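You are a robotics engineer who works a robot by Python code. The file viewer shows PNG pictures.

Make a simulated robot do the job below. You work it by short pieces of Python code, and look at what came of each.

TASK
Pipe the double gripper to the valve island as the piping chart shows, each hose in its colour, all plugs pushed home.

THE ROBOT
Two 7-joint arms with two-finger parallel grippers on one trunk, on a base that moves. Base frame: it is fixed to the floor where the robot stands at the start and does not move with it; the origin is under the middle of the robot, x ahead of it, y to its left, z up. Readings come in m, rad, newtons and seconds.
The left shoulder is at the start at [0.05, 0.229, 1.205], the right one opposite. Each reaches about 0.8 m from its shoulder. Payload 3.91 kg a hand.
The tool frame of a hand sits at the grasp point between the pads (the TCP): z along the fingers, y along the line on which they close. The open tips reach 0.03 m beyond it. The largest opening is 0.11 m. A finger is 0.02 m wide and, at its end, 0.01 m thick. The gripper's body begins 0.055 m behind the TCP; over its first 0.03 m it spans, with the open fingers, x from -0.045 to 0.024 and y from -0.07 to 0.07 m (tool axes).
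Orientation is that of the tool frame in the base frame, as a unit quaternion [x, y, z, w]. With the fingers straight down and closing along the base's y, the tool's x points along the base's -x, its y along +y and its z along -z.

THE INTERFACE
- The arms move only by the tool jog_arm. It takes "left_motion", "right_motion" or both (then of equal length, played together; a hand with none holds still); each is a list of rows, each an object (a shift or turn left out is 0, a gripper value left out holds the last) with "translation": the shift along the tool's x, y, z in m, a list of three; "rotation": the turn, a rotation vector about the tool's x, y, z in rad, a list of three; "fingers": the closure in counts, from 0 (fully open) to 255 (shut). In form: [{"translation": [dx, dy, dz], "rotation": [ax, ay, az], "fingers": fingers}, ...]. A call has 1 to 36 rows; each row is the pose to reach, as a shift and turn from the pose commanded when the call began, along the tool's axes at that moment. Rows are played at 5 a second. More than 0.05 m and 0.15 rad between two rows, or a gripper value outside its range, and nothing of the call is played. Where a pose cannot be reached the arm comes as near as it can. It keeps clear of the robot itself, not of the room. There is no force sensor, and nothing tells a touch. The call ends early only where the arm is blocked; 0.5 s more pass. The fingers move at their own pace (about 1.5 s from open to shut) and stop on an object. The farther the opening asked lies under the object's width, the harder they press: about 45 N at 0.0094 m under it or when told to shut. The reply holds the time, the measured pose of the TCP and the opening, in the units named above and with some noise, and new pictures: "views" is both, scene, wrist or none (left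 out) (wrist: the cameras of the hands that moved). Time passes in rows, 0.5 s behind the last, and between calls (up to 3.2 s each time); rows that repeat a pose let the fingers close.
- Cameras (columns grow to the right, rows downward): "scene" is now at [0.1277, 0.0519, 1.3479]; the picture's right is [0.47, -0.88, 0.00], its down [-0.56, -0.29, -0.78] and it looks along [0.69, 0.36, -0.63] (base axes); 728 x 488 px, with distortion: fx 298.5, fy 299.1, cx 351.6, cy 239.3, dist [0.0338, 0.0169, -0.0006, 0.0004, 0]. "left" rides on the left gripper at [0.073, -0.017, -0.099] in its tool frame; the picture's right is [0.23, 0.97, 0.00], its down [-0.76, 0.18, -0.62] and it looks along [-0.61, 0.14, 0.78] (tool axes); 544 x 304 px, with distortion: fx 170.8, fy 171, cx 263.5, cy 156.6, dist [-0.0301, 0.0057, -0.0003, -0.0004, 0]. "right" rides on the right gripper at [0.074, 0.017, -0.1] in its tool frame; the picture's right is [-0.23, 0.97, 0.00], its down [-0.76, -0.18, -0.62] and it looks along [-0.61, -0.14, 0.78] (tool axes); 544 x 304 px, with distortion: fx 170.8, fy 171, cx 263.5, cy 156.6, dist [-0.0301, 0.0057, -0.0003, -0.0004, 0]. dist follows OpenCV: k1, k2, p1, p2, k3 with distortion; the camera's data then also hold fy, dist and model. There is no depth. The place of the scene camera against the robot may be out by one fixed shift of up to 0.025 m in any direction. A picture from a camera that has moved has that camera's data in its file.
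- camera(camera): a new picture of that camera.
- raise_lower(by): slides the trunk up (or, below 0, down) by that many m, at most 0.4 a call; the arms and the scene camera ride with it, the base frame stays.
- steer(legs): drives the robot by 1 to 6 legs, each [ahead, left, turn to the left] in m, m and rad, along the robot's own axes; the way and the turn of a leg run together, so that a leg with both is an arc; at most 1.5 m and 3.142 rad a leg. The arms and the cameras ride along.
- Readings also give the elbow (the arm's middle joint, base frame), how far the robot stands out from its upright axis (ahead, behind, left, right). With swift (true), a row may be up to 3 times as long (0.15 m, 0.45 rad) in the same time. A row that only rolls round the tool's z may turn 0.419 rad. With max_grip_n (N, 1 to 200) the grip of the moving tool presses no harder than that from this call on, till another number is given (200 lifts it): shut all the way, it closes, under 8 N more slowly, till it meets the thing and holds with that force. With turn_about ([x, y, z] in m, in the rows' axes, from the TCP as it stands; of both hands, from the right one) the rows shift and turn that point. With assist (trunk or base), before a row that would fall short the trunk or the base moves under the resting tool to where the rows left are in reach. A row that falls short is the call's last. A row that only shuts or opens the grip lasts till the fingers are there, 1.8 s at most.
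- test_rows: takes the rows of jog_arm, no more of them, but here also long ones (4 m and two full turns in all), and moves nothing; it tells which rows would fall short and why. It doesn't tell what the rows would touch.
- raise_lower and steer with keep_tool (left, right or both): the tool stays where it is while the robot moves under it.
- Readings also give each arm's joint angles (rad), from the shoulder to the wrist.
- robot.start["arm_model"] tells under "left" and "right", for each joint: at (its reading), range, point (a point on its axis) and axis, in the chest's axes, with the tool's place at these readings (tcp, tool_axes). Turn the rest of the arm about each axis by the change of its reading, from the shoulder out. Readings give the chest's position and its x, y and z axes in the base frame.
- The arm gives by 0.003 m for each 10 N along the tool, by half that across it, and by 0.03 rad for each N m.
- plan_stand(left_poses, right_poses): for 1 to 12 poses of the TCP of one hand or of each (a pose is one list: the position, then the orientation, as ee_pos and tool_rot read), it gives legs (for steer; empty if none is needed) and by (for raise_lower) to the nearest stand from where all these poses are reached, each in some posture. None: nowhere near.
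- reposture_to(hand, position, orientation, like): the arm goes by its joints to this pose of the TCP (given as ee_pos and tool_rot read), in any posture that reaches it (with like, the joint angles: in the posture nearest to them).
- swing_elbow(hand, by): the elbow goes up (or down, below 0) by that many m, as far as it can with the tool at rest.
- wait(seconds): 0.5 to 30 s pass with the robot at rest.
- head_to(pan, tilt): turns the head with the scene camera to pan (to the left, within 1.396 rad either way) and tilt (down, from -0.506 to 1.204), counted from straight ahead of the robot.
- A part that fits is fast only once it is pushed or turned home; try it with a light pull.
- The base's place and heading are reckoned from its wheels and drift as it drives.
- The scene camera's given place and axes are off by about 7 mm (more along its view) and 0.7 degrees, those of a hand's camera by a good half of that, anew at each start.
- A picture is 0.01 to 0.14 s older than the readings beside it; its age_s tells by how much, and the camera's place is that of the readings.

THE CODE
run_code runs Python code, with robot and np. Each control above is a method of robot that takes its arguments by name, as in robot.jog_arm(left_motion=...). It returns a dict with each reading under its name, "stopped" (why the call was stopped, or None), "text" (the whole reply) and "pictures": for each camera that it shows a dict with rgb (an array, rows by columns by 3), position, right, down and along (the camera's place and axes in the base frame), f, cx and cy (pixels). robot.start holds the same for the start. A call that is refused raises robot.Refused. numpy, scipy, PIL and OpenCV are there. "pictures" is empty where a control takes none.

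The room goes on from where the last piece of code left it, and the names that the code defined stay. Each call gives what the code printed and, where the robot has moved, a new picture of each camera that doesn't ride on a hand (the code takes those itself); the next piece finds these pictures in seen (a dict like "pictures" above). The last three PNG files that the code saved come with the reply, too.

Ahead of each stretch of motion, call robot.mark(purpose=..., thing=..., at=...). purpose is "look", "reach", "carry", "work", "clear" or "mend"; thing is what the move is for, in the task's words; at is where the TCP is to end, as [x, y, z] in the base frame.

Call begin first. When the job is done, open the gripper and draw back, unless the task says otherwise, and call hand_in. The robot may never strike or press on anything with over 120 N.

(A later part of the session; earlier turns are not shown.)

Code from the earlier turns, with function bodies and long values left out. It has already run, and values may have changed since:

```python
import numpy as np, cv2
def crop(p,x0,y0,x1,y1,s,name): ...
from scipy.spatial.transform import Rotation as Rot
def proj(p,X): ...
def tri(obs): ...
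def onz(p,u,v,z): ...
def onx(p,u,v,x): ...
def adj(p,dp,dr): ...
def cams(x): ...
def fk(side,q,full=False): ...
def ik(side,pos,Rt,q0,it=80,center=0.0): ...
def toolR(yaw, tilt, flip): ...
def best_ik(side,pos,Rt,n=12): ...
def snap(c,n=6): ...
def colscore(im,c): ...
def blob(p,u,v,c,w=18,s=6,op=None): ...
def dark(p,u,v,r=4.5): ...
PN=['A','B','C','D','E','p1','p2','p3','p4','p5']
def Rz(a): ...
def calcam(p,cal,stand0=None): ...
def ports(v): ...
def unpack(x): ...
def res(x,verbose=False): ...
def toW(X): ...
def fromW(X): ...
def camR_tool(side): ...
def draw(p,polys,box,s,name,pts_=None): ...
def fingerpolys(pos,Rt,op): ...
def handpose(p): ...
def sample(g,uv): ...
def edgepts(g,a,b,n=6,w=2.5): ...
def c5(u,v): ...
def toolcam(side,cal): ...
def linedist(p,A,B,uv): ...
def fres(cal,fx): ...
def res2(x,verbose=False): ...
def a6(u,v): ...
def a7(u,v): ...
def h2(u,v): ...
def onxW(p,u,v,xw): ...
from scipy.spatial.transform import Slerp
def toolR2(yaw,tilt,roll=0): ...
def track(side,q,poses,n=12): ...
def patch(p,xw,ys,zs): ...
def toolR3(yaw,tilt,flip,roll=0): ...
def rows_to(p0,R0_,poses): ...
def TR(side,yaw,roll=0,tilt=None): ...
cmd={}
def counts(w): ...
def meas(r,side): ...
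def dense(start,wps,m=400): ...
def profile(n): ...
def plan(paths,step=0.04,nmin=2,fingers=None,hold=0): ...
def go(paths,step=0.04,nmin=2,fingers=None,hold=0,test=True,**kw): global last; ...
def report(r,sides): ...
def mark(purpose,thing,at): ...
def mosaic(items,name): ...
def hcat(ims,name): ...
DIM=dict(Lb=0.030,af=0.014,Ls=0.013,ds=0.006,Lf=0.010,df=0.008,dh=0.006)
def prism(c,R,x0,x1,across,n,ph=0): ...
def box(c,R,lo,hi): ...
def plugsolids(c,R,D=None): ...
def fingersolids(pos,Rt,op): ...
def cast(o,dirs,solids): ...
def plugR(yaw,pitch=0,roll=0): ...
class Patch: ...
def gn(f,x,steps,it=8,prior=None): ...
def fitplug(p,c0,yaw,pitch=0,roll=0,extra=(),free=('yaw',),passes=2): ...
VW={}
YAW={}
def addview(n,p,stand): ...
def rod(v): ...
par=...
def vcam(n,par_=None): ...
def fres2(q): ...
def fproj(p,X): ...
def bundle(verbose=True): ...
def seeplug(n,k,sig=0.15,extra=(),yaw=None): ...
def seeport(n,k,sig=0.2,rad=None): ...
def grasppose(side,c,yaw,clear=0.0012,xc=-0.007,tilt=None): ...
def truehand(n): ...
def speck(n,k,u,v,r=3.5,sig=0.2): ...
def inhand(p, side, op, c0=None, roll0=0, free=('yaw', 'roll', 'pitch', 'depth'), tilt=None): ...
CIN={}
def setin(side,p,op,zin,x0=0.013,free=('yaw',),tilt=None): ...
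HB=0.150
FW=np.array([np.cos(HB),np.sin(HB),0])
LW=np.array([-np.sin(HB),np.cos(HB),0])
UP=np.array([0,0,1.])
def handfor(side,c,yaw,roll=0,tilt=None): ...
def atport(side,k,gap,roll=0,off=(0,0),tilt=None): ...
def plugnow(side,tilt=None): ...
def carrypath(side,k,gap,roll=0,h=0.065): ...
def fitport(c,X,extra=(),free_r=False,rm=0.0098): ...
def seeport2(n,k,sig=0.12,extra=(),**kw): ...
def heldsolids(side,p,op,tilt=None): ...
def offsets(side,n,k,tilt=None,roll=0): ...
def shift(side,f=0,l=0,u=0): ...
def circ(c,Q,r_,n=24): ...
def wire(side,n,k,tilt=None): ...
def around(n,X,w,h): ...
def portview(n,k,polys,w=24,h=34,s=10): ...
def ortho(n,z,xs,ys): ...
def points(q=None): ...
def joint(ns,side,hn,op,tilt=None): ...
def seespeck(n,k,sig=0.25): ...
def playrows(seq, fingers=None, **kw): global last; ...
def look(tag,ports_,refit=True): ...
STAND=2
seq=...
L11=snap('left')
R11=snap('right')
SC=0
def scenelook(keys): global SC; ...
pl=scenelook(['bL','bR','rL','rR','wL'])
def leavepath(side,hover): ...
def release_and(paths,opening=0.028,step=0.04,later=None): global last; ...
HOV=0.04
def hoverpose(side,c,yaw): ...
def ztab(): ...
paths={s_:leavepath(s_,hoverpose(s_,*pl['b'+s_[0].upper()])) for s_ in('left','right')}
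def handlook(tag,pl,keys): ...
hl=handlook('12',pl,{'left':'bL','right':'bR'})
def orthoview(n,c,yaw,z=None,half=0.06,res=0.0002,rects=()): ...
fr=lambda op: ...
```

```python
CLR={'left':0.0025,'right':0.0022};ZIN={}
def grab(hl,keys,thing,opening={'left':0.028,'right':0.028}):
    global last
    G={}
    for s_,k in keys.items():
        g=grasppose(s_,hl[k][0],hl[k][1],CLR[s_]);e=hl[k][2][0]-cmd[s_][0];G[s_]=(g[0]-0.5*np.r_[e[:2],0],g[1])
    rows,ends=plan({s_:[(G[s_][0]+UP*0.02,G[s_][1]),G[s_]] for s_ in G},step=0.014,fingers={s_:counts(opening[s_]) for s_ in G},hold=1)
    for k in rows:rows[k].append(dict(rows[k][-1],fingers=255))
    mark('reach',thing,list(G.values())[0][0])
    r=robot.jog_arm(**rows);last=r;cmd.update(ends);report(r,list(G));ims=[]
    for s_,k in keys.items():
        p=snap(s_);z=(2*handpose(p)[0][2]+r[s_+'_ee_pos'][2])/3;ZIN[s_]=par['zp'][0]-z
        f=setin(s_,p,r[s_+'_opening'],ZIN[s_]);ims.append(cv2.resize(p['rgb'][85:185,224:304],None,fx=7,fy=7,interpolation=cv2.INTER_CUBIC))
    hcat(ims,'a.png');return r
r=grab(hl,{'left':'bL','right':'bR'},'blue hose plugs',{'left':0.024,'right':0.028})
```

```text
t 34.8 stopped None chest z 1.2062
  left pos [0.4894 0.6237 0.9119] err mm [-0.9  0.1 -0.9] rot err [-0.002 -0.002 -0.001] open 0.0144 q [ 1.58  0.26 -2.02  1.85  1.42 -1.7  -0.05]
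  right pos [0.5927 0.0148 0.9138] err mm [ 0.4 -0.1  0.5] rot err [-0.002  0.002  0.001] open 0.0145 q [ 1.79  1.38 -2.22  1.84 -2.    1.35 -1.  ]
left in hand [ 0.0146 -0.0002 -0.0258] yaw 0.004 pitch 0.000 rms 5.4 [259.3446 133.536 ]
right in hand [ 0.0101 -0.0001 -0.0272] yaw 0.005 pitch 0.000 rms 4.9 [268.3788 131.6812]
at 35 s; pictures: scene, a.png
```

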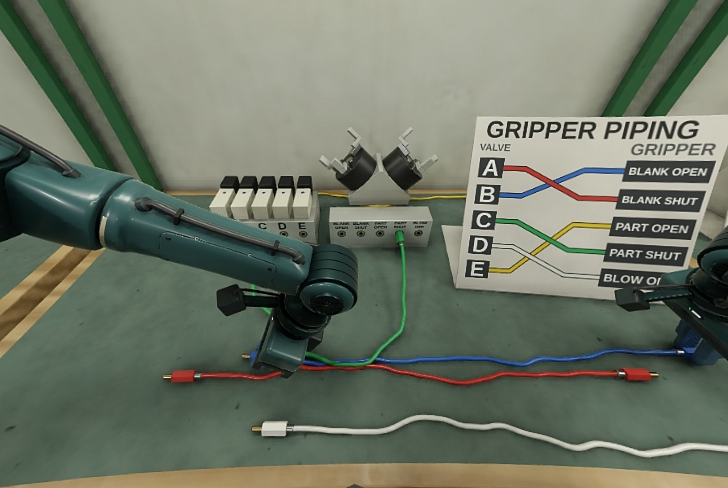

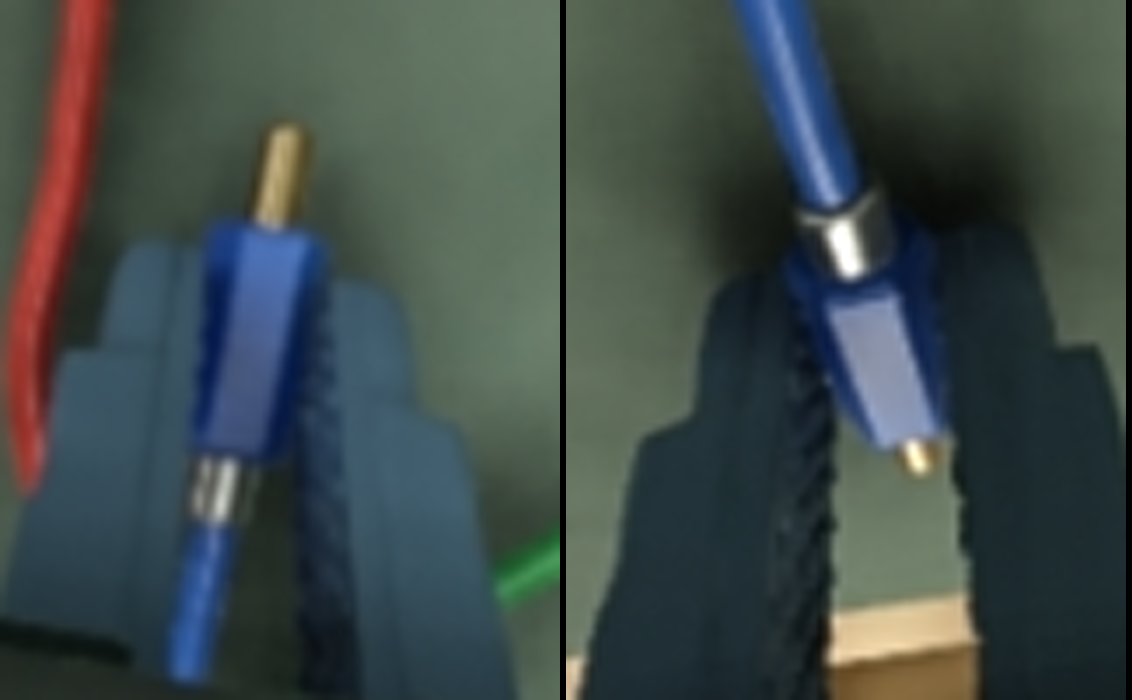

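```python
def carry(ports_,thing,gap=0.007,roll={},h=0.065,ff=(0.0,0.06,0.38),fl=(0.06,0.5,0.92),fy=(0.03,0.47,0.9)):
    paths={}
    for s_,k in ports_.items():
        ro=roll.get(s_,0);c0,y0=plugnow(s_);c1=points()[k]-FW*(DIM['Lb']/2+DIM['Ls']+0.03);d_=c1-c0;df,dl=d_@FW,d_@LW
        w=[handfor(s_,c0+FW*df*a+LW*dl*b+UP*z,y0+(HB-y0)*c,ro*c) for a,b,c,z in zip(ff,fl,fy,(0.03,h,h))]
        paths[s_]=w+[atport(s_,k,0.032,ro,off=(0,0.002)),atport(s_,k,gap,ro)]
    mark('carry',thing,list(paths.values())[0][-1][0])
    return go(paths,step=0.036,hold=1)
DONE={'C':'g','p4':'g'}
def homeplug(k):return plugsolids(points()[k]-FW*DIM['Lb']/2,Rz(HB))
BIAS={'left':np.array([0,0,0.]),'right':np.array([0,0.0,0.0003])}
def align(tag,ports_,tilt={},refit=True):
    ims=[];out={}
    for s_ in ports_:addview(s_[0].upper()+tag,snap(s_),STAND)
    for s_,k in ports_.items():
        n=s_[0].upper()+tag;p=VW[n][0];ex=heldsolids(s_,p,last[s_+'_opening'],tilt.get(s_))
        for d_ in DONE:ex+=homeplug(d_)
        for o_ in ports_:
            if o_!=s_:ex+=heldsolids(o_,VW[o_[0].upper()+tag][0],last[o_+'_opening'],tilt.get(o_))
        for kk in PN:
            X=points()[kk]
            if kk in DONE or abs((X-points()[k])@LW)>0.165:continue
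            u,v=proj(vcam(n),X)[0]
            if not(15<u<529 and 10<v<294) or (s_=='right' and v>200-0.15*(u-130)-6) or (s_=='right' and kk==k):continue
            seeport2(n,kk,extra=ex,rm=0.0105,sig=0.15 if s_=='right' else 0.2)
    bundle(verbose=False)
    for s_,k in ports_.items():
        n=s_[0].upper()+tag;old=CIN[s_].copy();setin(s_,VW[n][0],last[s_+'_opening'],ZIN[s_],x0=old[0],tilt=tilt.get(s_));print('   slip mm',np.round((CIN[s_]-old)*1000,1),'view corr',np.round(par.get('v'+n,np.zeros(6))*1000,1))
        if np.linalg.norm(CIN[s_]-old)<0.0015:CIN[s_]=old
        out[s_]=offsets(s_,n,k,tilt.get(s_))+BIAS[s_];ims.append(portview(n,k,wire(s_,n,k,tilt.get(s_))))
    if len(ports_)==2:ims.append(portview('L'+tag,ports_['right'],wire('right','R'+tag,ports_['right'])))
    hcat(ims,'a.png');return out
pt={'left':'B','right':'p1'}
r=carry(pt,'blue hose');off=align('13',pt)
```

```text
t 39.8 stopped None chest z 1.2068
  left pos [0.6747 0.7459 0.9464] err mm [ 1.7  0.2 -0.6] rot err [ 0.001  0.002 -0.002] open 0.0001 q [ 1.74  0.71 -2.12  1.7   1.05 -0.86 -1.88]
  right pos [0.7082 0.5494 0.9479] err mm [ 1.   1.1 -0.5] rot err [-0.004  0.     0.004] open 0.0 q [ 1.58  0.09 -1.86  1.23 -1.84  1.16 -1.89]
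L13 A dl,dz mm [-1.5   0.11] 6.2 []
L13 B dl,dz mm [-1.18 -0.38] 6.3 []
L13 D dl,dz mm [-0.89 -0.24] 6.9 []
L13 E dl,dz mm [-0.01  0.54] 8.2 []
R13 D dl,dz mm [ 0.13 -0.62] 5.2 []
R13 E dl,dz mm [ 0.17 -0.59] 5.4 []
R13 p2 dl,dz mm [ 0.51 -0.5 ] 9.0 []
R13 p3 dl,dz mm [ 0.64 -0.58] 10.2 []
R13 p5 dl,dz mm [ 0.85 -0.3 ] 6.9 []
left in hand [ 0.0107 -0.0004 -0.0258] yaw 0.067 pitch 0.000 rms 1.7 [258.8449 137.601 ]
   slip mm [-3.9 -0.2  0. ] view corr [-0.3  0.9  0.6  0.4  0.  -0. ]
left B port minus tip (fwd,left,up) mm [10.5  1.2  1.2] axis [0.    0.001]
right in hand [ 0.0029  0.0022 -0.0272] yaw 0.063 pitch 0.000 rms 2.5 [269.5219 125.3843]
   slip mm [-7.2  2.4  0. ] view corr [-0.2 -0.4  0.5  0.3 -0.2 -0.3]
right p1 port minus tip (fwd,left,up) mm [14.5 -3.6 -0.9] axis [ 0.004 -0.001]
at 40 s; pictures: scene, a.png
```

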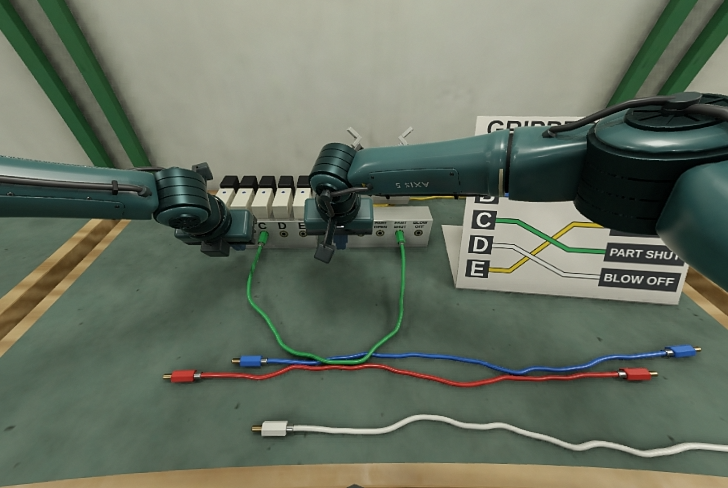

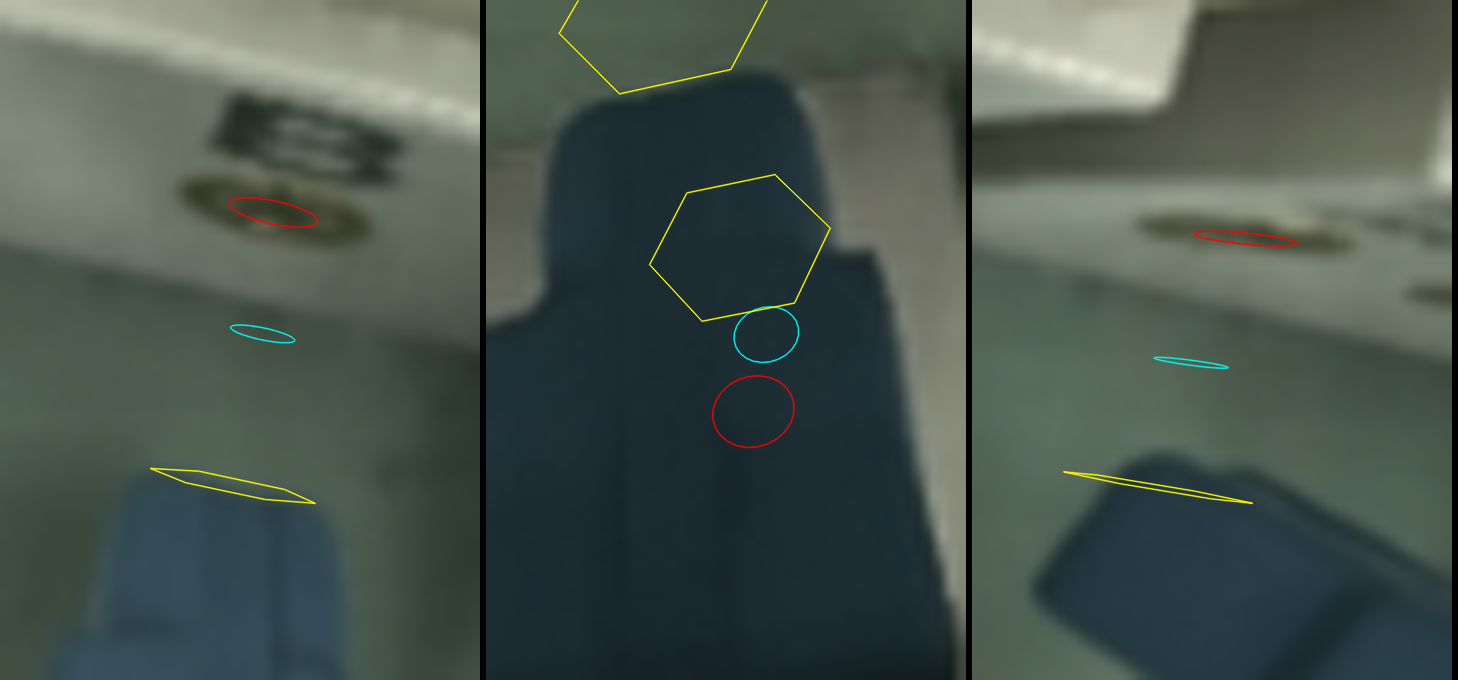

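```python
Sb=snap('scene');addview('Sy1',Sb,2)
xs=np.arange(0.30,0.72,0.001);ys=np.arange(0.32,-0.60,-0.001)
ims=[np.clip(ortho(n,0.883,xs,ys)*1.4,0,255).astype(np.uint8) for n in('Sx1','Sy1')]
hcat(ims+[(ims[0]//2+ims[1]//2)],'a.png')
print(last['text'])
# replay the plan offline
save=dict(cmd);saveC=dict(CIN)
CIN['left']=np.array([0.0146,-0.0002,-0.0258]);CIN['right']=np.array([0.0101,-0.0001,-0.0272])
for s_,k in(('left','bL'),('right','bR')):cmd[s_]=grasppose(s_,hl[k][0],hl[k][1],CLR[s_])
paths={}
for s_,k in pt.items():
    c0,y0=plugnow(s_);c1=points()[k]-FW*(DIM['Lb']/2+DIM['Ls']+0.03);d_=c1-c0;df,dl=d_@FW,d_@LW
    w=[handfor(s_,c0+FW*df*a+LW*dl*b+UP*z,y0+(HB-y0)*c,0) for a,b,c,z in zip((0.0,0.06,0.38),(0.06,0.5,0.92),(0.03,0.47,0.9),(0.03,.065,.065))]
    paths[s_]=w+[atport(s_,k,0.032,0,off=(0,0.002)),atport(s_,k,0.007,0)]
rows,ends=plan(paths,0.036,hold=1)
for i in range(10):
    o=[]
    for s_ in pt:
        row=rows[s_+'_motion'][i];p=cmd[s_][0]+cmd[s_][1]@row['translation'];R=cmd[s_][1]@rod(row['rotation']);Q=R@TR(s_,0).T;o.append(p+Q@CIN[s_]);print(toW(o[-1]),round(np.arctan2(Q[1,0],Q[0,0]),2),end='  ')
    print(round(np.linalg.norm(o[0]-o[1]),4))
cmd.update(save);CIN.update(saveC)
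```

```text
t: 39.8
left_ee_pos: [0.6747, 0.7459, 0.9464]
left_tool_rot: [0.959, 0.071, 0.274, -0.021]
left_opening: 0.0001
left_joint angles: [1.735, 0.712, -2.119, 1.696, 1.052, -0.857, -1.878]
left_elbow: [0.3644, 0.9076, 1.2369]
right_ee_pos: [0.7082, 0.5494, 0.9479]
right_tool_rot: [-0.076, 0.979, 0.013, 0.19]
right_opening: 0.0
right_joint angles: [1.578, 0.089, -1.862, 1.227, -1.843, 1.155, -1.89]
right_elbow: [0.5314, 0.27, 1.2037]
left joints allow a turn about the tool's z of: [1.222, -6.283]
right joints allow a turn about the tool's z of: [5.411, -1.047]
trunk travel left (down, up): [-0.428, 0.075]
robot x, y, heading: [0.142, 0.4444, 0.152]
stands out: [0.597, 0.295, 0.492, 0.305]
chest position: [0.1407, 0.4474, 1.2068]
chest axes: [[0.9881, 0.1536, 0.0], [-0.1536, 0.9881, -0.0001], [0.0, 0.0001, 1.0]]
head pan, tilt: [0.0, 0.721]
[0.4507 0.136  0.8953] 1.62  [ 0.4556 -0.5001  0.8932] -1.41  0.6361
[0.4507 0.1387 0.9139] 1.6  [ 0.4556 -0.4864  0.9085] -1.39  0.6252
[0.4521 0.1453 0.928 ] 1.51  [ 0.456  -0.4578  0.9219] -1.33  0.6032
[0.4536 0.1507 0.9364] 1.42  [ 0.4563 -0.4247  0.9309] -1.25  0.5755
[0.4552 0.1555 0.9423] 1.32  [ 0.4567 -0.3912  0.9379] -1.15  0.5467
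[0.4569 0.16   0.9465] 1.23  [ 0.4575 -0.359   0.943 ] -1.04  0.519
[0.4585 0.1643 0.9495] 1.13  [ 0.4589 -0.3278  0.9468] -0.94  0.4922
[0.4603 0.1688 0.9513] 1.04  [ 0.4612 -0.2968  0.9494] -0.84  0.4656
[0.4621 0.1737 0.952 ] 0.95  [ 0.4648 -0.265   0.9509] -0.74  0.4388
[0.465  0.1788 0.952 ] 0.85  [ 0.4704 -0.2318  0.9512] -0.63  0.4106
at 40 s; pictures: a.png
```

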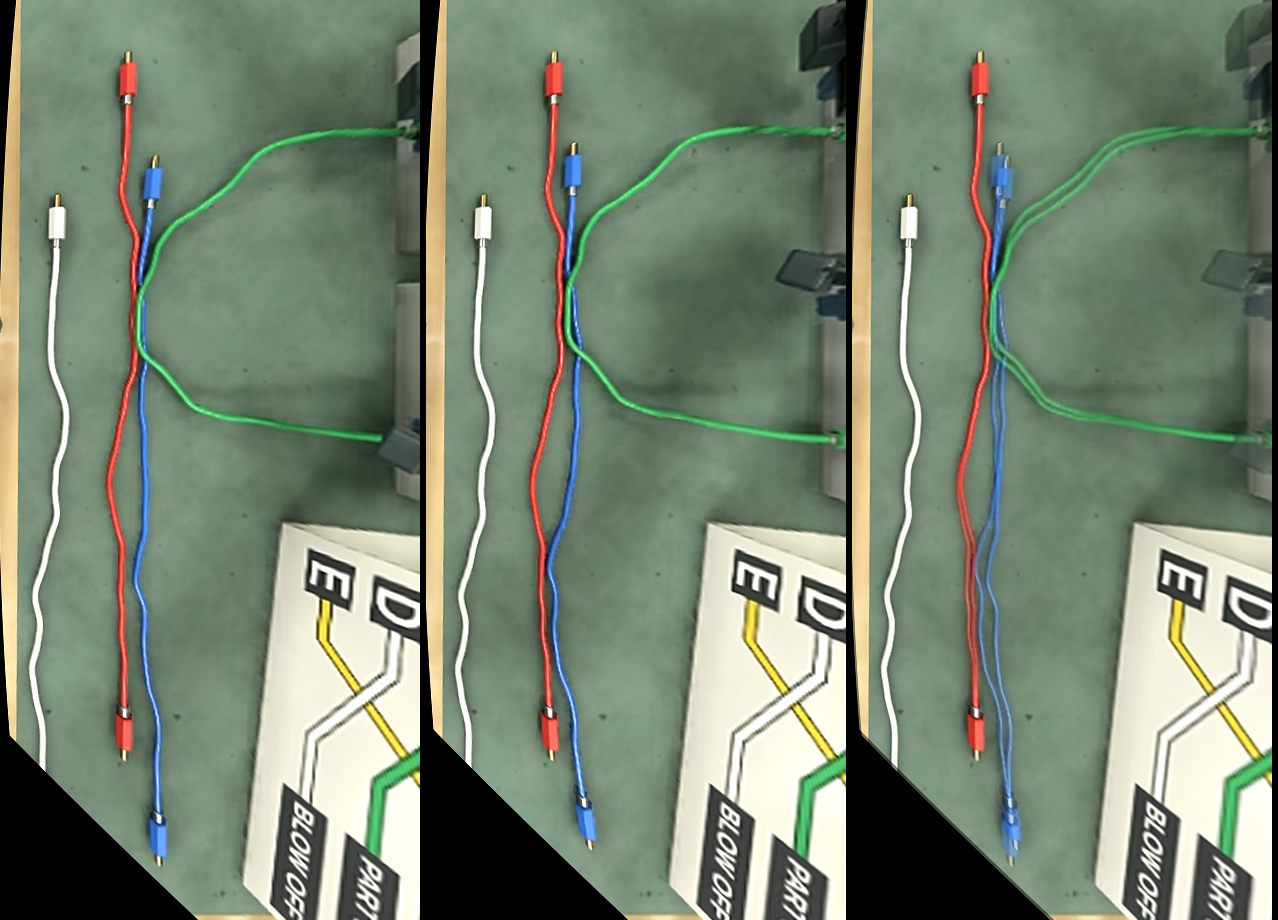

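```python
for n in('L13','R13'):pass
def scenelook(guess,n=None):
    global SC
    if n is None:SC+=1;n='Sx%d'%SC;addview(n,snap('scene'),STAND)
    out={};ims=[]
    for k,(c0,y0) in guess.items():
        f=fitplug(vcam(n),c0,y0,passes=3);X=onz(vcam(n),*f['uv'],par['zp'][0]);out[k]=(X,f['yaw']);ims.append(f['pt'].show(6))
        print(k,X,'vs guess mm',np.round((X-c0)*1000,1),'yaw',round(f['yaw'],3),'guess',round(y0,3),'rms',round(f['rms'],1))
    hcat(ims,'b.png');return out
pl=scenelook({'bL':(hl['bL'][0]+LW*0.012,1.69),'bR':(hl['bR'][0]+LW*0.011+FW*0.002,-1.26)},'Sy1')
CIN['left']=np.array([0.0146,-0.0002,-0.0258]);CIN['right']=np.array([0.0101,-0.0001,-0.0272])
pl['bR']=(pl['bR'][0]+LW*0.003,pl['bR'][1])
paths={s_:leavepath(s_,hoverpose(s_,*pl['b'+s_[0].upper()])) for s_ in('left','right')}
mark('mend','blue hose',paths['left'][-1][0])
r=go(paths,fingers={'left':(0.15,counts(0.026)),'right':(0.15,counts(0.03))})
hl=handlook('14',pl,{'left':'bL','right':'bR'})
hcat([orthoview('L14',*hl['bL'][:2],rects=fr(.024)),orthoview('Sy1',*hl['bL'][:2],rects=fr(.024))],'c.png')
```

```text
bL [0.4815 0.6485 0.8868] vs guess mm [-6.3 -1.1  0.1] yaw 1.696 guess 1.69 rms 4.0
bR [0.5928 0.0191 0.8868] vs guess mm [-0.9  1.4  0.1] yaw -1.247 guess -1.26 rms 5.4
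t 44.0 stopped None chest z 1.2091
  left pos [0.4831 0.6322 0.9528] err mm [-0.2 -2.   1.3] rot err [ 0.001 -0.003 -0.001] open 0.0259 q [ 1.67  0.31 -1.99  1.92  1.52 -1.73 -0.  ]
  right pos [0.5888 0.0305 0.9524] err mm [-0.7 -0.1  0. ] rot err [ 0.     0.002 -0.   ] open 0.03 q [ 1.79  1.44 -2.08  1.96 -2.02  1.44 -1.15]
bL vs expected mm [0.6 0.2 0. ] yaw 1.708 1.696 rms 3.1 hand err [-0.2 -2.1  1.4]
bR vs expected mm [-0.2  0.1  0. ] yaw -1.278 -1.247 rms 4.5 hand err [-0.6  1.2  0.3]
at 44 s; pictures: scene, b.png, a.png, c.png
```

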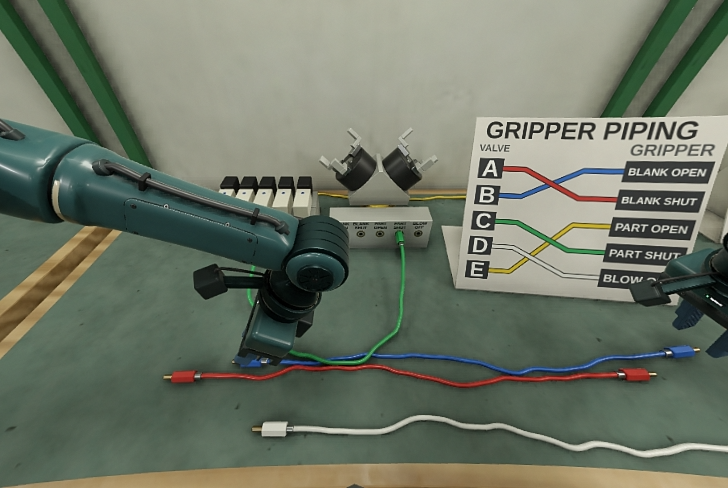

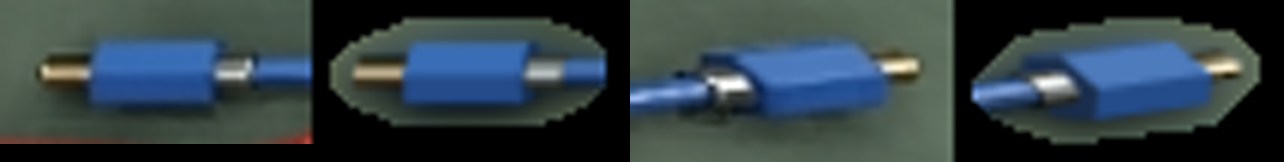

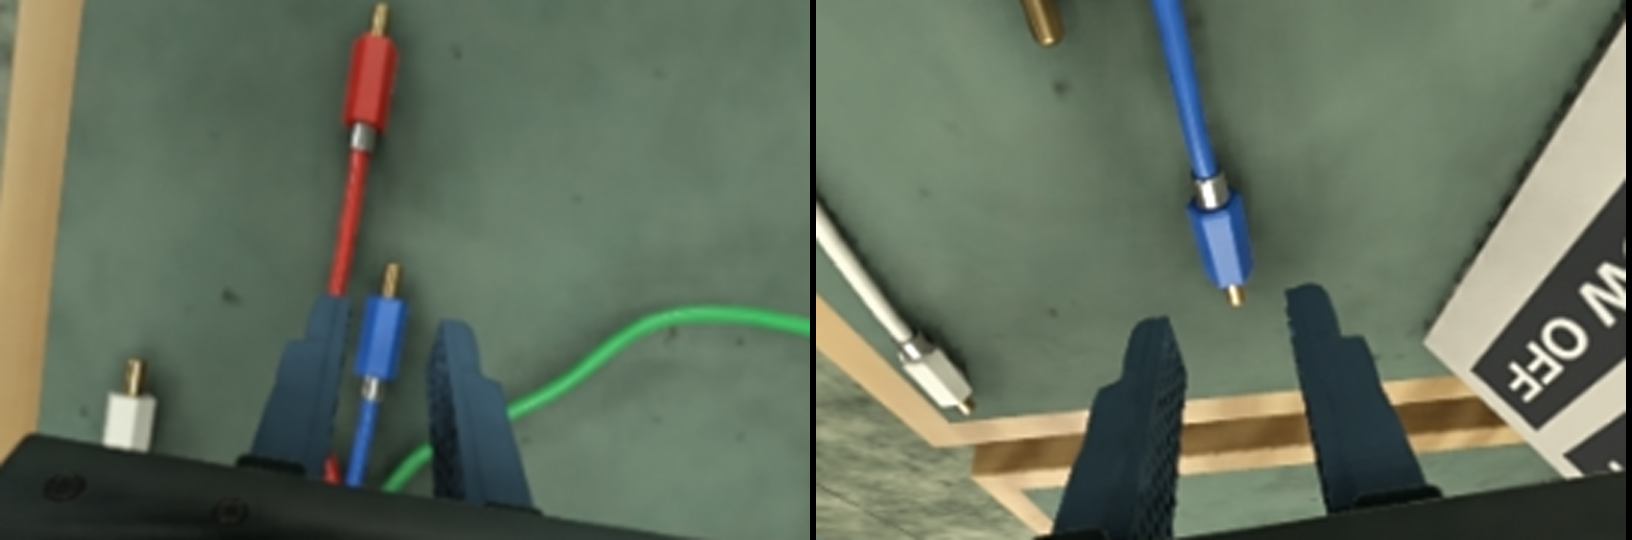

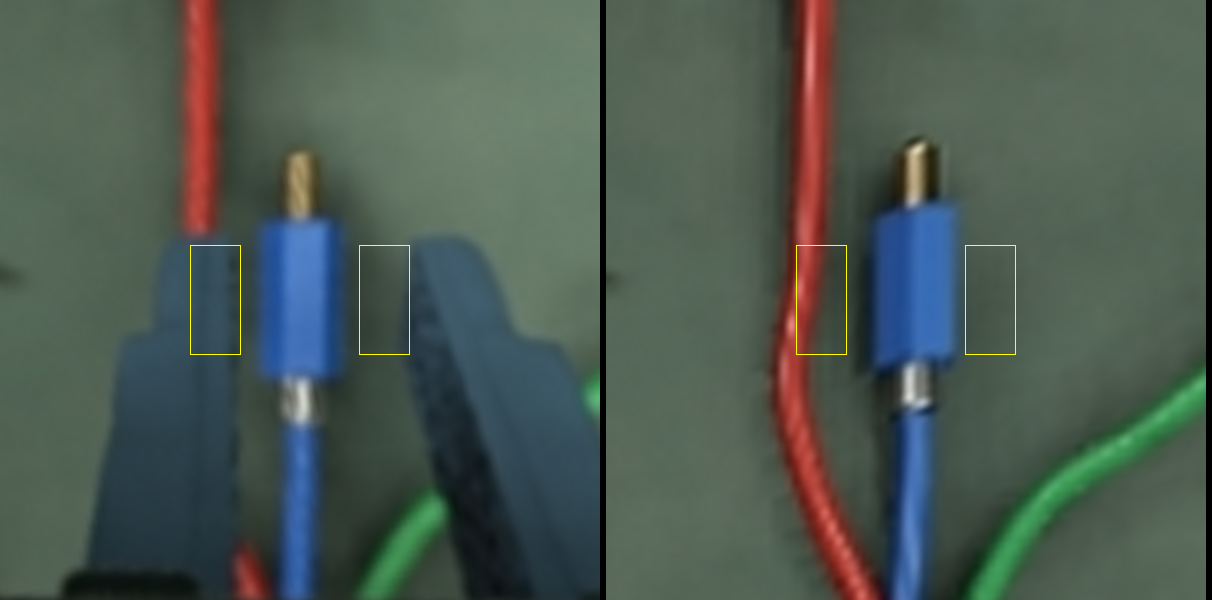

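```python
y=hl['bL'][1];hl2=dict(hl);hl2['bL']=(hl['bL'][0]-0.003*np.array([-np.sin(y),np.cos(y),0]),y,hl['bL'][2])
def grab(hl,keys,thing,opening={'left':0.028,'right':0.028},purpose='reach'):
    global last
    G={}
    for s_,k in keys.items():
        g=grasppose(s_,hl[k][0],hl[k][1],CLR[s_]);e=hl[k][2][0]-cmd[s_][0];G[s_]=(g[0]-0.5*np.r_[e[:2],0],g[1])
    rows,ends=plan({s_:[(G[s_][0]+UP*0.02,G[s_][1]),G[s_]] for s_ in G},step=0.014,fingers={s_:counts(opening[s_]) for s_ in G},hold=1)
    for k in rows:rows[k]+=[dict(rows[k][-1],fingers=255)]*2
    mark(purpose,thing,list(G.values())[0][0])
    r=robot.jog_arm(**rows);last=r;cmd.update(ends);report(r,list(G));ims=[]
    for s_,k in keys.items():
        p=snap(s_);z=(2*handpose(p)[0][2]+r[s_+'_ee_pos'][2])/3;ZIN[s_]=par['zp'][0]-z
        f=setin(s_,p,r[s_+'_opening'],ZIN[s_]);ims.append(cv2.resize(p['rgb'][85:185,224:304],None,fx=7,fy=7,interpolation=cv2.INTER_CUBIC))
    hcat(ims,'a.png');return r
CLR={'left':0.0016,'right':0.0018}
r=grab(hl2,{'left':'bL','right':'bR'},'blue hose plugs',{'left':0.0228,'right':0.03},'mend')
```

```text
t 46.1 stopped None chest z 1.2094
  left pos [0.4864 0.6372 0.9128] err mm [-0.8  1.4  0.9] rot err [ 0.008 -0.003 -0.002] open 0.0148 q [ 1.6   0.29 -2.06  1.86  1.45 -1.67  0.  ]
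  right pos [0.5892 0.032  0.9133] err mm [-0.6  1.8  0.3] rot err [-0.001  0.004  0.003] open 0.0146 q [ 1.7   1.39 -2.11  1.9  -2.05  1.34 -1.07]
left in hand [ 0.0137 -0.0001 -0.0251] yaw 0.022 pitch 0.000 rms 5.4 [259.1764 134.3441]
right in hand [ 0.0099 -0.0001 -0.0269] yaw 0.010 pitch 0.000 rms 4.7 [268.4034 131.6308]
at 46 s; pictures: scene, a.png
```

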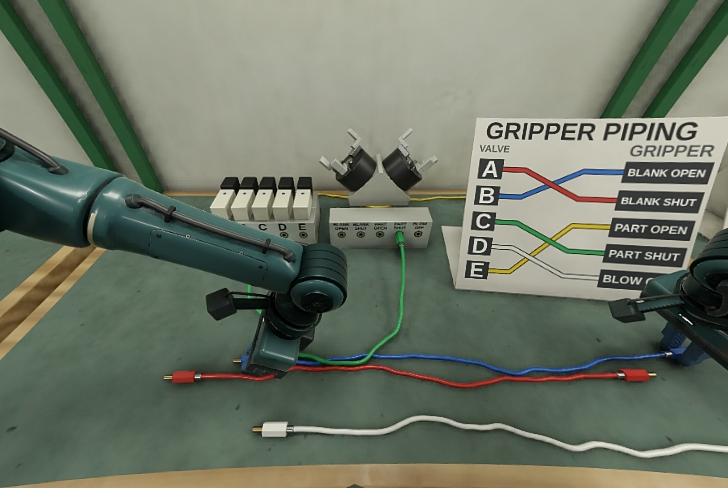

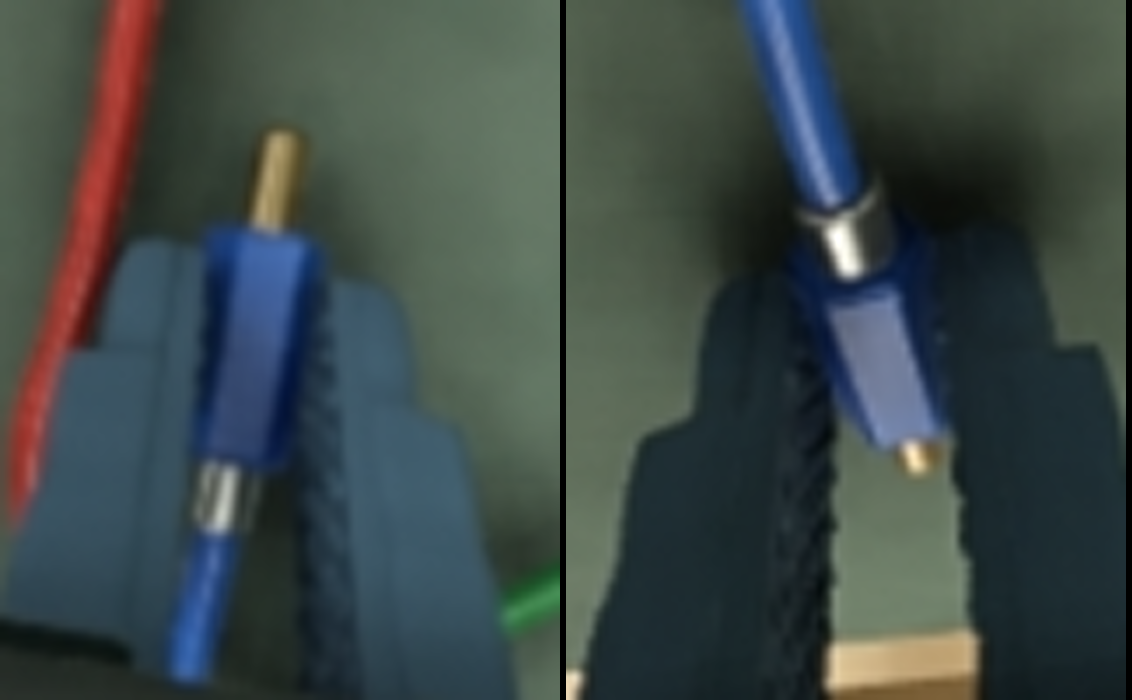

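```python
def carrypaths(ports_,gap=0.007,roll={},h=0.065,ff=(0.0,0.06,0.38),fl=(0.06,0.5,0.92),fy=(0.03,0.47,0.9)):
    paths={}
    for s_,k in ports_.items():
        ro=roll.get(s_,0);c0,y0=plugnow(s_);c1=points()[k]-FW*(DIM['Lb']/2+DIM['Ls']+0.03);d_=c1-c0;df,dl=d_@FW,d_@LW
        w=[handfor(s_,c0+FW*df*a+LW*dl*b+UP*z,y0+(HB-y0)*c,ro*c) for a,b,c,z in zip(ff,fl,fy,(0.03,h,h))]
        paths[s_]=w+[atport(s_,k,0.032,ro,off=(0,0.002)),atport(s_,k,gap,ro)]
    return paths
paths=carrypaths(pt,fl=(0.10,0.5,0.92),fy=(0.08,0.47,0.9))
mark('mend','blue hose',paths['left'][0][0])
r=go({s_:paths[s_][:1] for s_ in pt},step=0.016)
ims=[]
for s_ in pt:
    p=snap(s_);print(inhand(p,s_,r[s_+'_opening'],CIN[s_],0,('yaw',))['uv']);ims.append(cv2.resize(p['rgb'][85:185,224:304],None,fx=7,fy=7,interpolation=cv2.INTER_CUBIC))
hcat(ims,'a.png')
```

```text
t 47.6 stopped None chest z 1.2094
  left pos [0.4834 0.642  0.9409] err mm [-1.1 -0.3 -1. ] rot err [0.002 0.005 0.005] open 0.0148 q [ 1.67  0.33 -2.03  1.95  1.45 -1.7  -0.09]
  right pos [0.5827 0.0794 0.9424] err mm [ 1.5 -0.3 -0.6] rot err [-0.004  0.001 -0.004] open 0.0146 q [ 1.73  1.36 -2.06  2.05 -2.05  1.44 -1.04]
[259.0909 134.2981]
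[268.5563 131.7413]
at 48 s; pictures: scene, a.png
```

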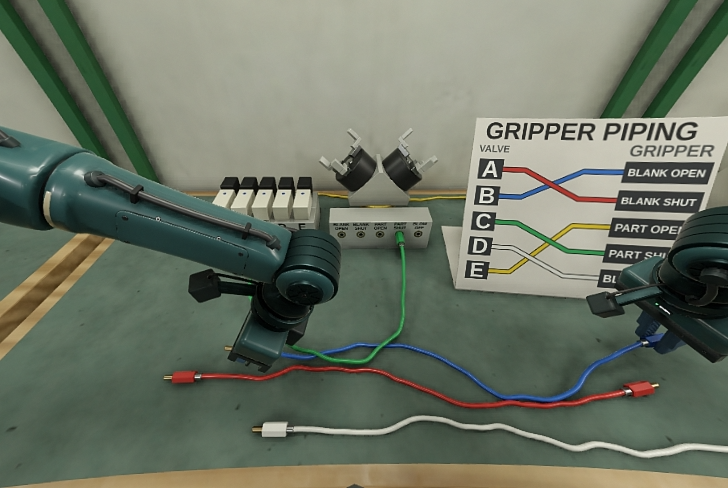

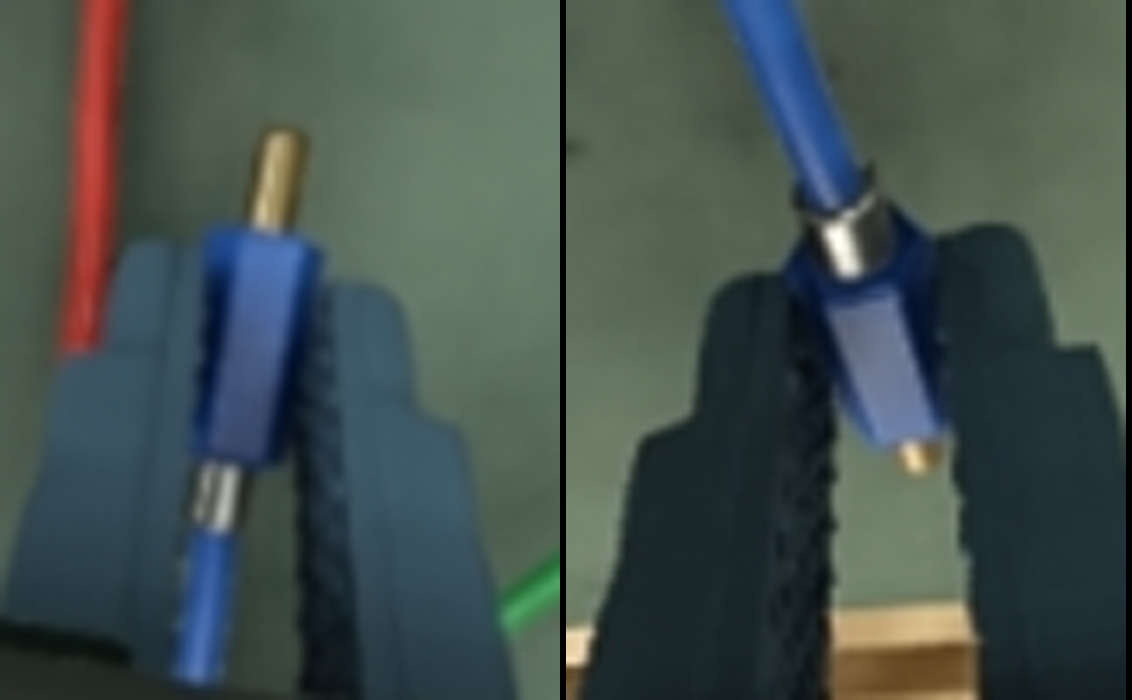

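```python
def wp(side,x_,y_,h,yaw,roll=0,tilt=None):return handfor(side,fromW([x_,y_,par['zp'][0]+h]),HB+yaw,roll,tilt)
paths={'right':[wp('right',0.485,-0.415,0.12,-1.05),wp('right',0.55,-0.26,0.15,-0.58)],
       'left':[wp('left',0.465,0.168,0.08,1.1),wp('left',0.53,0.195,0.10,0.52)]}
mark('carry','blue hose',paths['left'][-1][0])
r=go(paths,step=0.032)
L=snap('left');R=snap('right');crop(L,0,0,544,304,2,'a.png');crop(R,0,0,544,304,2,'b.png')
```

```text
t 50.7 stopped None chest z 1.2069
  right pos [0.64   0.2662 1.0633] err mm [ 0.2 -1.  -0.5] rot err [-0.003  0.004 -0.004] open 0.0146 q [ 1.95  0.92 -1.91  2.02 -1.77  1.48 -1.46]
  left pos [0.5499 0.7012 1.012 ] err mm [2.  0.2 0. ] rot err [0.003 0.003 0.006] open 0.0148 q [ 1.94  0.67 -2.09  2.17  1.13 -1.42 -1.07]
at 51 s; pictures: scene, a.png, b.png
```

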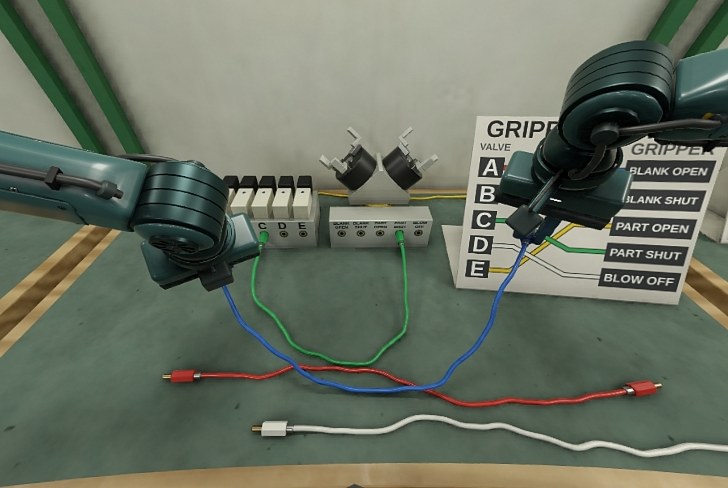

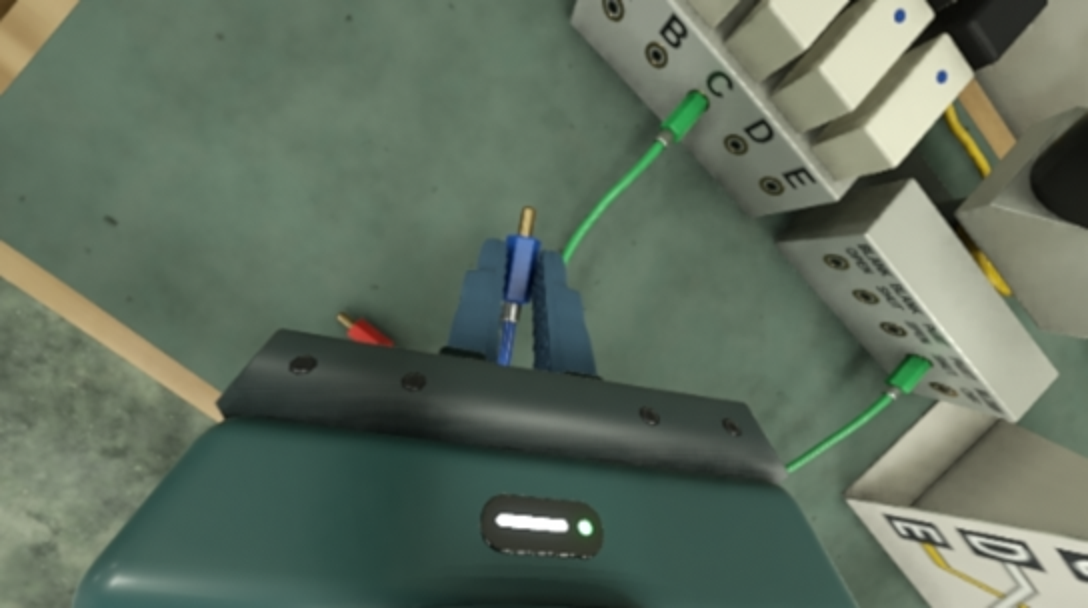

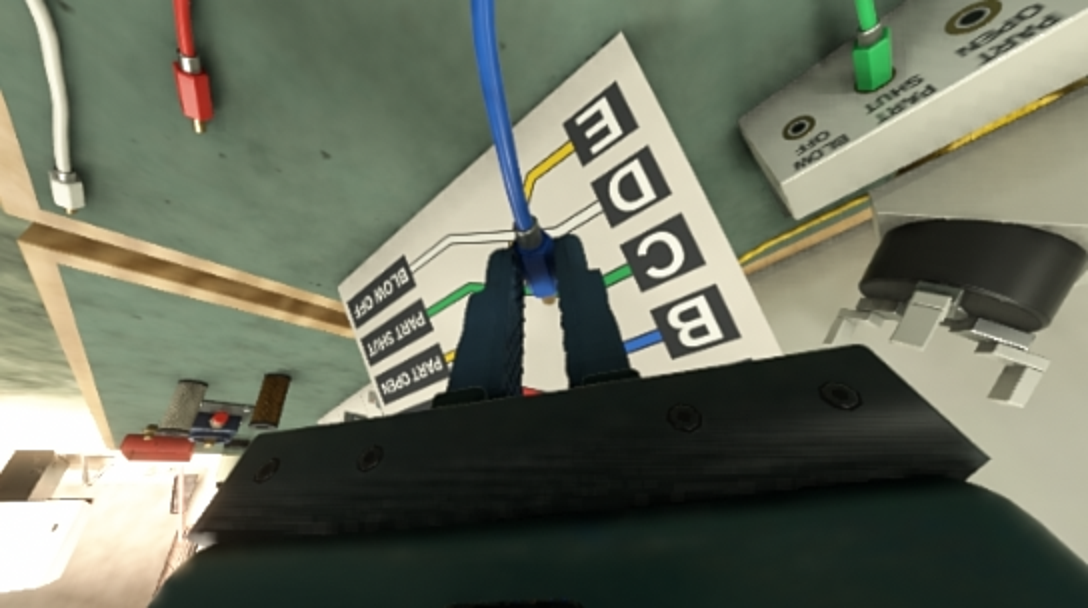

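```python
paths={'right':[wp('right',0.60,-0.05,0.125,-0.12),atport('right','p1',0.03,off=(0,0.004)),atport('right','p1',0.007)],
       'left':[wp('left',0.595,0.21,0.095,0.1),atport('left','B',0.03,off=(0,0.004)),atport('left','B',0.007)]}
mark('carry','blue hose',paths['left'][-1][0])
r=go(paths,step=0.032,hold=1)
assert min(r['left_opening'],r['right_opening'])>0.01
off=align('15',pt)
```

```text
t 54.1 stopped None chest z 1.2087
  right pos [0.7071 0.5486 0.9474] err mm [-0.3  0.4 -0.8] rot err [ 0.004  0.001 -0.002] open 0.0146 q [ 1.58  0.09 -1.88  1.23 -1.83  1.14 -1.88]
  left pos [0.6746 0.748  0.9481] err mm [0.8 2.4 1.8] rot err [-0.002 -0.003  0.002] open 0.0148 q [ 1.78  0.69 -2.18  1.69  1.06 -0.82 -1.85]
L15 A dl,dz mm [-1.13  2.89] 7.1 []
L15 B dl,dz mm [-0.49  2.1 ] 5.6 []
L15 D dl,dz mm [1.14 2.46] 7.0 []
L15 E dl,dz mm [1.93 2.48] 9.1 []
R15 D dl,dz mm [ 1.28 -1.35] 5.5 []
R15 E dl,dz mm [ 1.19 -1.42] 5.5 []
R15 p3 dl,dz mm [ 0.57 -1.66] 9.8 []
R15 p5 dl,dz mm [-0.03 -1.57] 7.5 []
left in hand [ 0.0132  0.0002 -0.0251] yaw 0.006 pitch 0.000 rms 5.9 [258.8813 134.6669]
   slip mm [-0.5  0.2  0. ] view corr [-0.6  0.5  0.3  0.1  0.3  0.1]
left B port minus tip (fwd,left,up) mm [ 6.3 -1.3 -1.5] axis [0.002 0.002]
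right in hand [ 0.0114  0.0005 -0.0269] yaw 0.033 pitch 0.000 rms 6.5 [269.532  132.4108]
   slip mm [ 1.5  0.6 -0. ] view corr [ 0.5 -0.7  0.8 -0.4 -0.7 -0. ]
right p1 port minus tip (fwd,left,up) mm [ 5.5 -1.1 -0.3] axis [-0.004 -0.001]
at 54 s; pictures: scene, a.png
```

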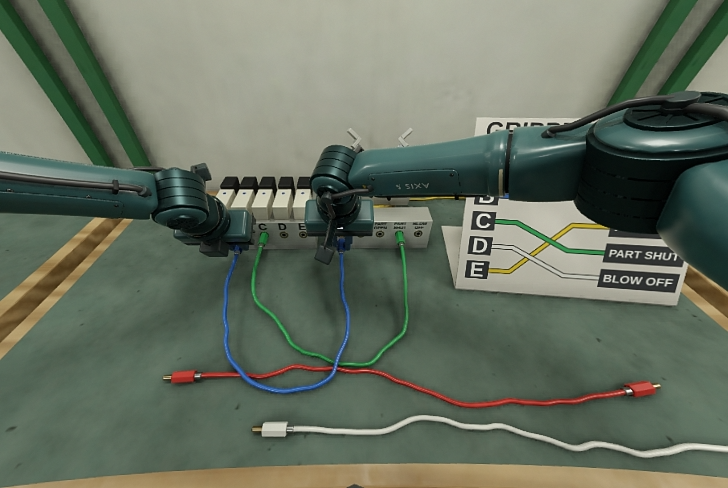

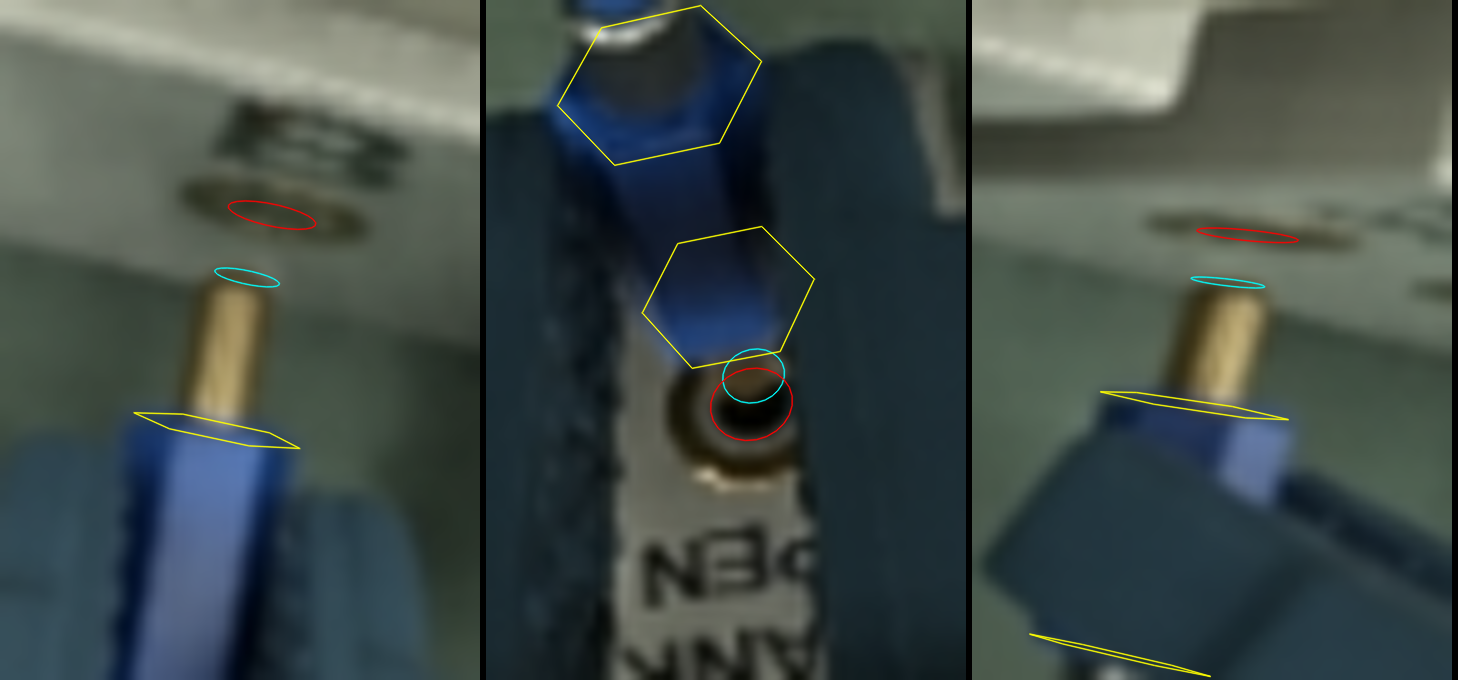

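```python
def lag(side):
    p=robot.camera(camera=side)['pictures'][side];p['cam']=side
    return -((handpose(p)[0]+np.array(last[side+'_ee_pos']))/2-cmd[side][0])@FW
def showports(tag,ports_,name='b.png'):
    for s_ in ports_:addview(s_[0].upper()+tag,snap(s_),STAND)
    ims=[portview(s_[0].upper()+tag,k,[]) for s_,k in ports_.items()]
    if len(ports_)==2:ims.append(portview('L'+tag,ports_['right'],[]))
    hcat(ims,name)
def enter(off,thing):
    seq={s_:[shift(s_,f_,o[1],o[2]) for f_ in(o[0]*.35,o[0]*.7,o[0]+0.0005,o[0]+0.0035,o[0]+0.006)] for s_,o in off.items()}
    mark('work',thing,list(seq.values())[0][-1][0]);playrows(seq);lg={s_:lag(s_) for s_ in off};print('lag',lg);return lg
def pushhome(sides,thing,d=0.0132):
    seq={s_:[shift(s_,f_) for f_ in(0.003,0.0065,0.010,d-0.001,d)] for s_ in sides}
    mark('work',thing,list(seq.values())[0][-1][0]);playrows(seq);lg={s_:lag(s_) for s_ in sides};print('lag',lg);return lg
def pull(lg,thing):
    seq={s_:[shift(s_,-f_*(l_+0.0023)) for f_ in(0.4,0.8,1.0)] for s_,l_ in lg.items()}
    mark('work',thing+' (light pull)',list(seq.values())[0][-1][0]);playrows(seq);lg={s_:lag(s_) for s_ in lg};print('lag',lg);return lg
off['left']+=[0.0005,-0.0006,0.0002];off['right']+=[0.001,0.0004,0]
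lg=enter(off,'blue hose plugs');showports('16',pt,'a.png')
if max(lg.values())<0.0036:
    lg=pushhome(pt,'blue hose plugs');showports('17',pt,'b.png')
    for s_,k in pt.items():offsets(s_,s_[0].upper()+'17',k)
```

```text
t 55.4 stopped None chest z 1.2088
  left pos [0.682  0.7466 0.9463] err mm [-4.7  0.9  1.3] rot err [0.001 0.008 0.005] open 0.0148 q [ 1.76  0.66 -2.18  1.64  1.1  -0.81 -1.88]
  right pos [0.7183 0.5493 0.9478] err mm [-1.6 -0.  -0.4] rot err [ 0.003  0.003 -0.   ] open 0.0146 q [ 1.57  0.07 -1.87  1.16 -1.82  1.13 -1.93]
lag {'left': np.float64(0.005019360077194166), 'right': np.float64(0.00182888950849127)}
at 55 s; pictures: scene, a.png
```

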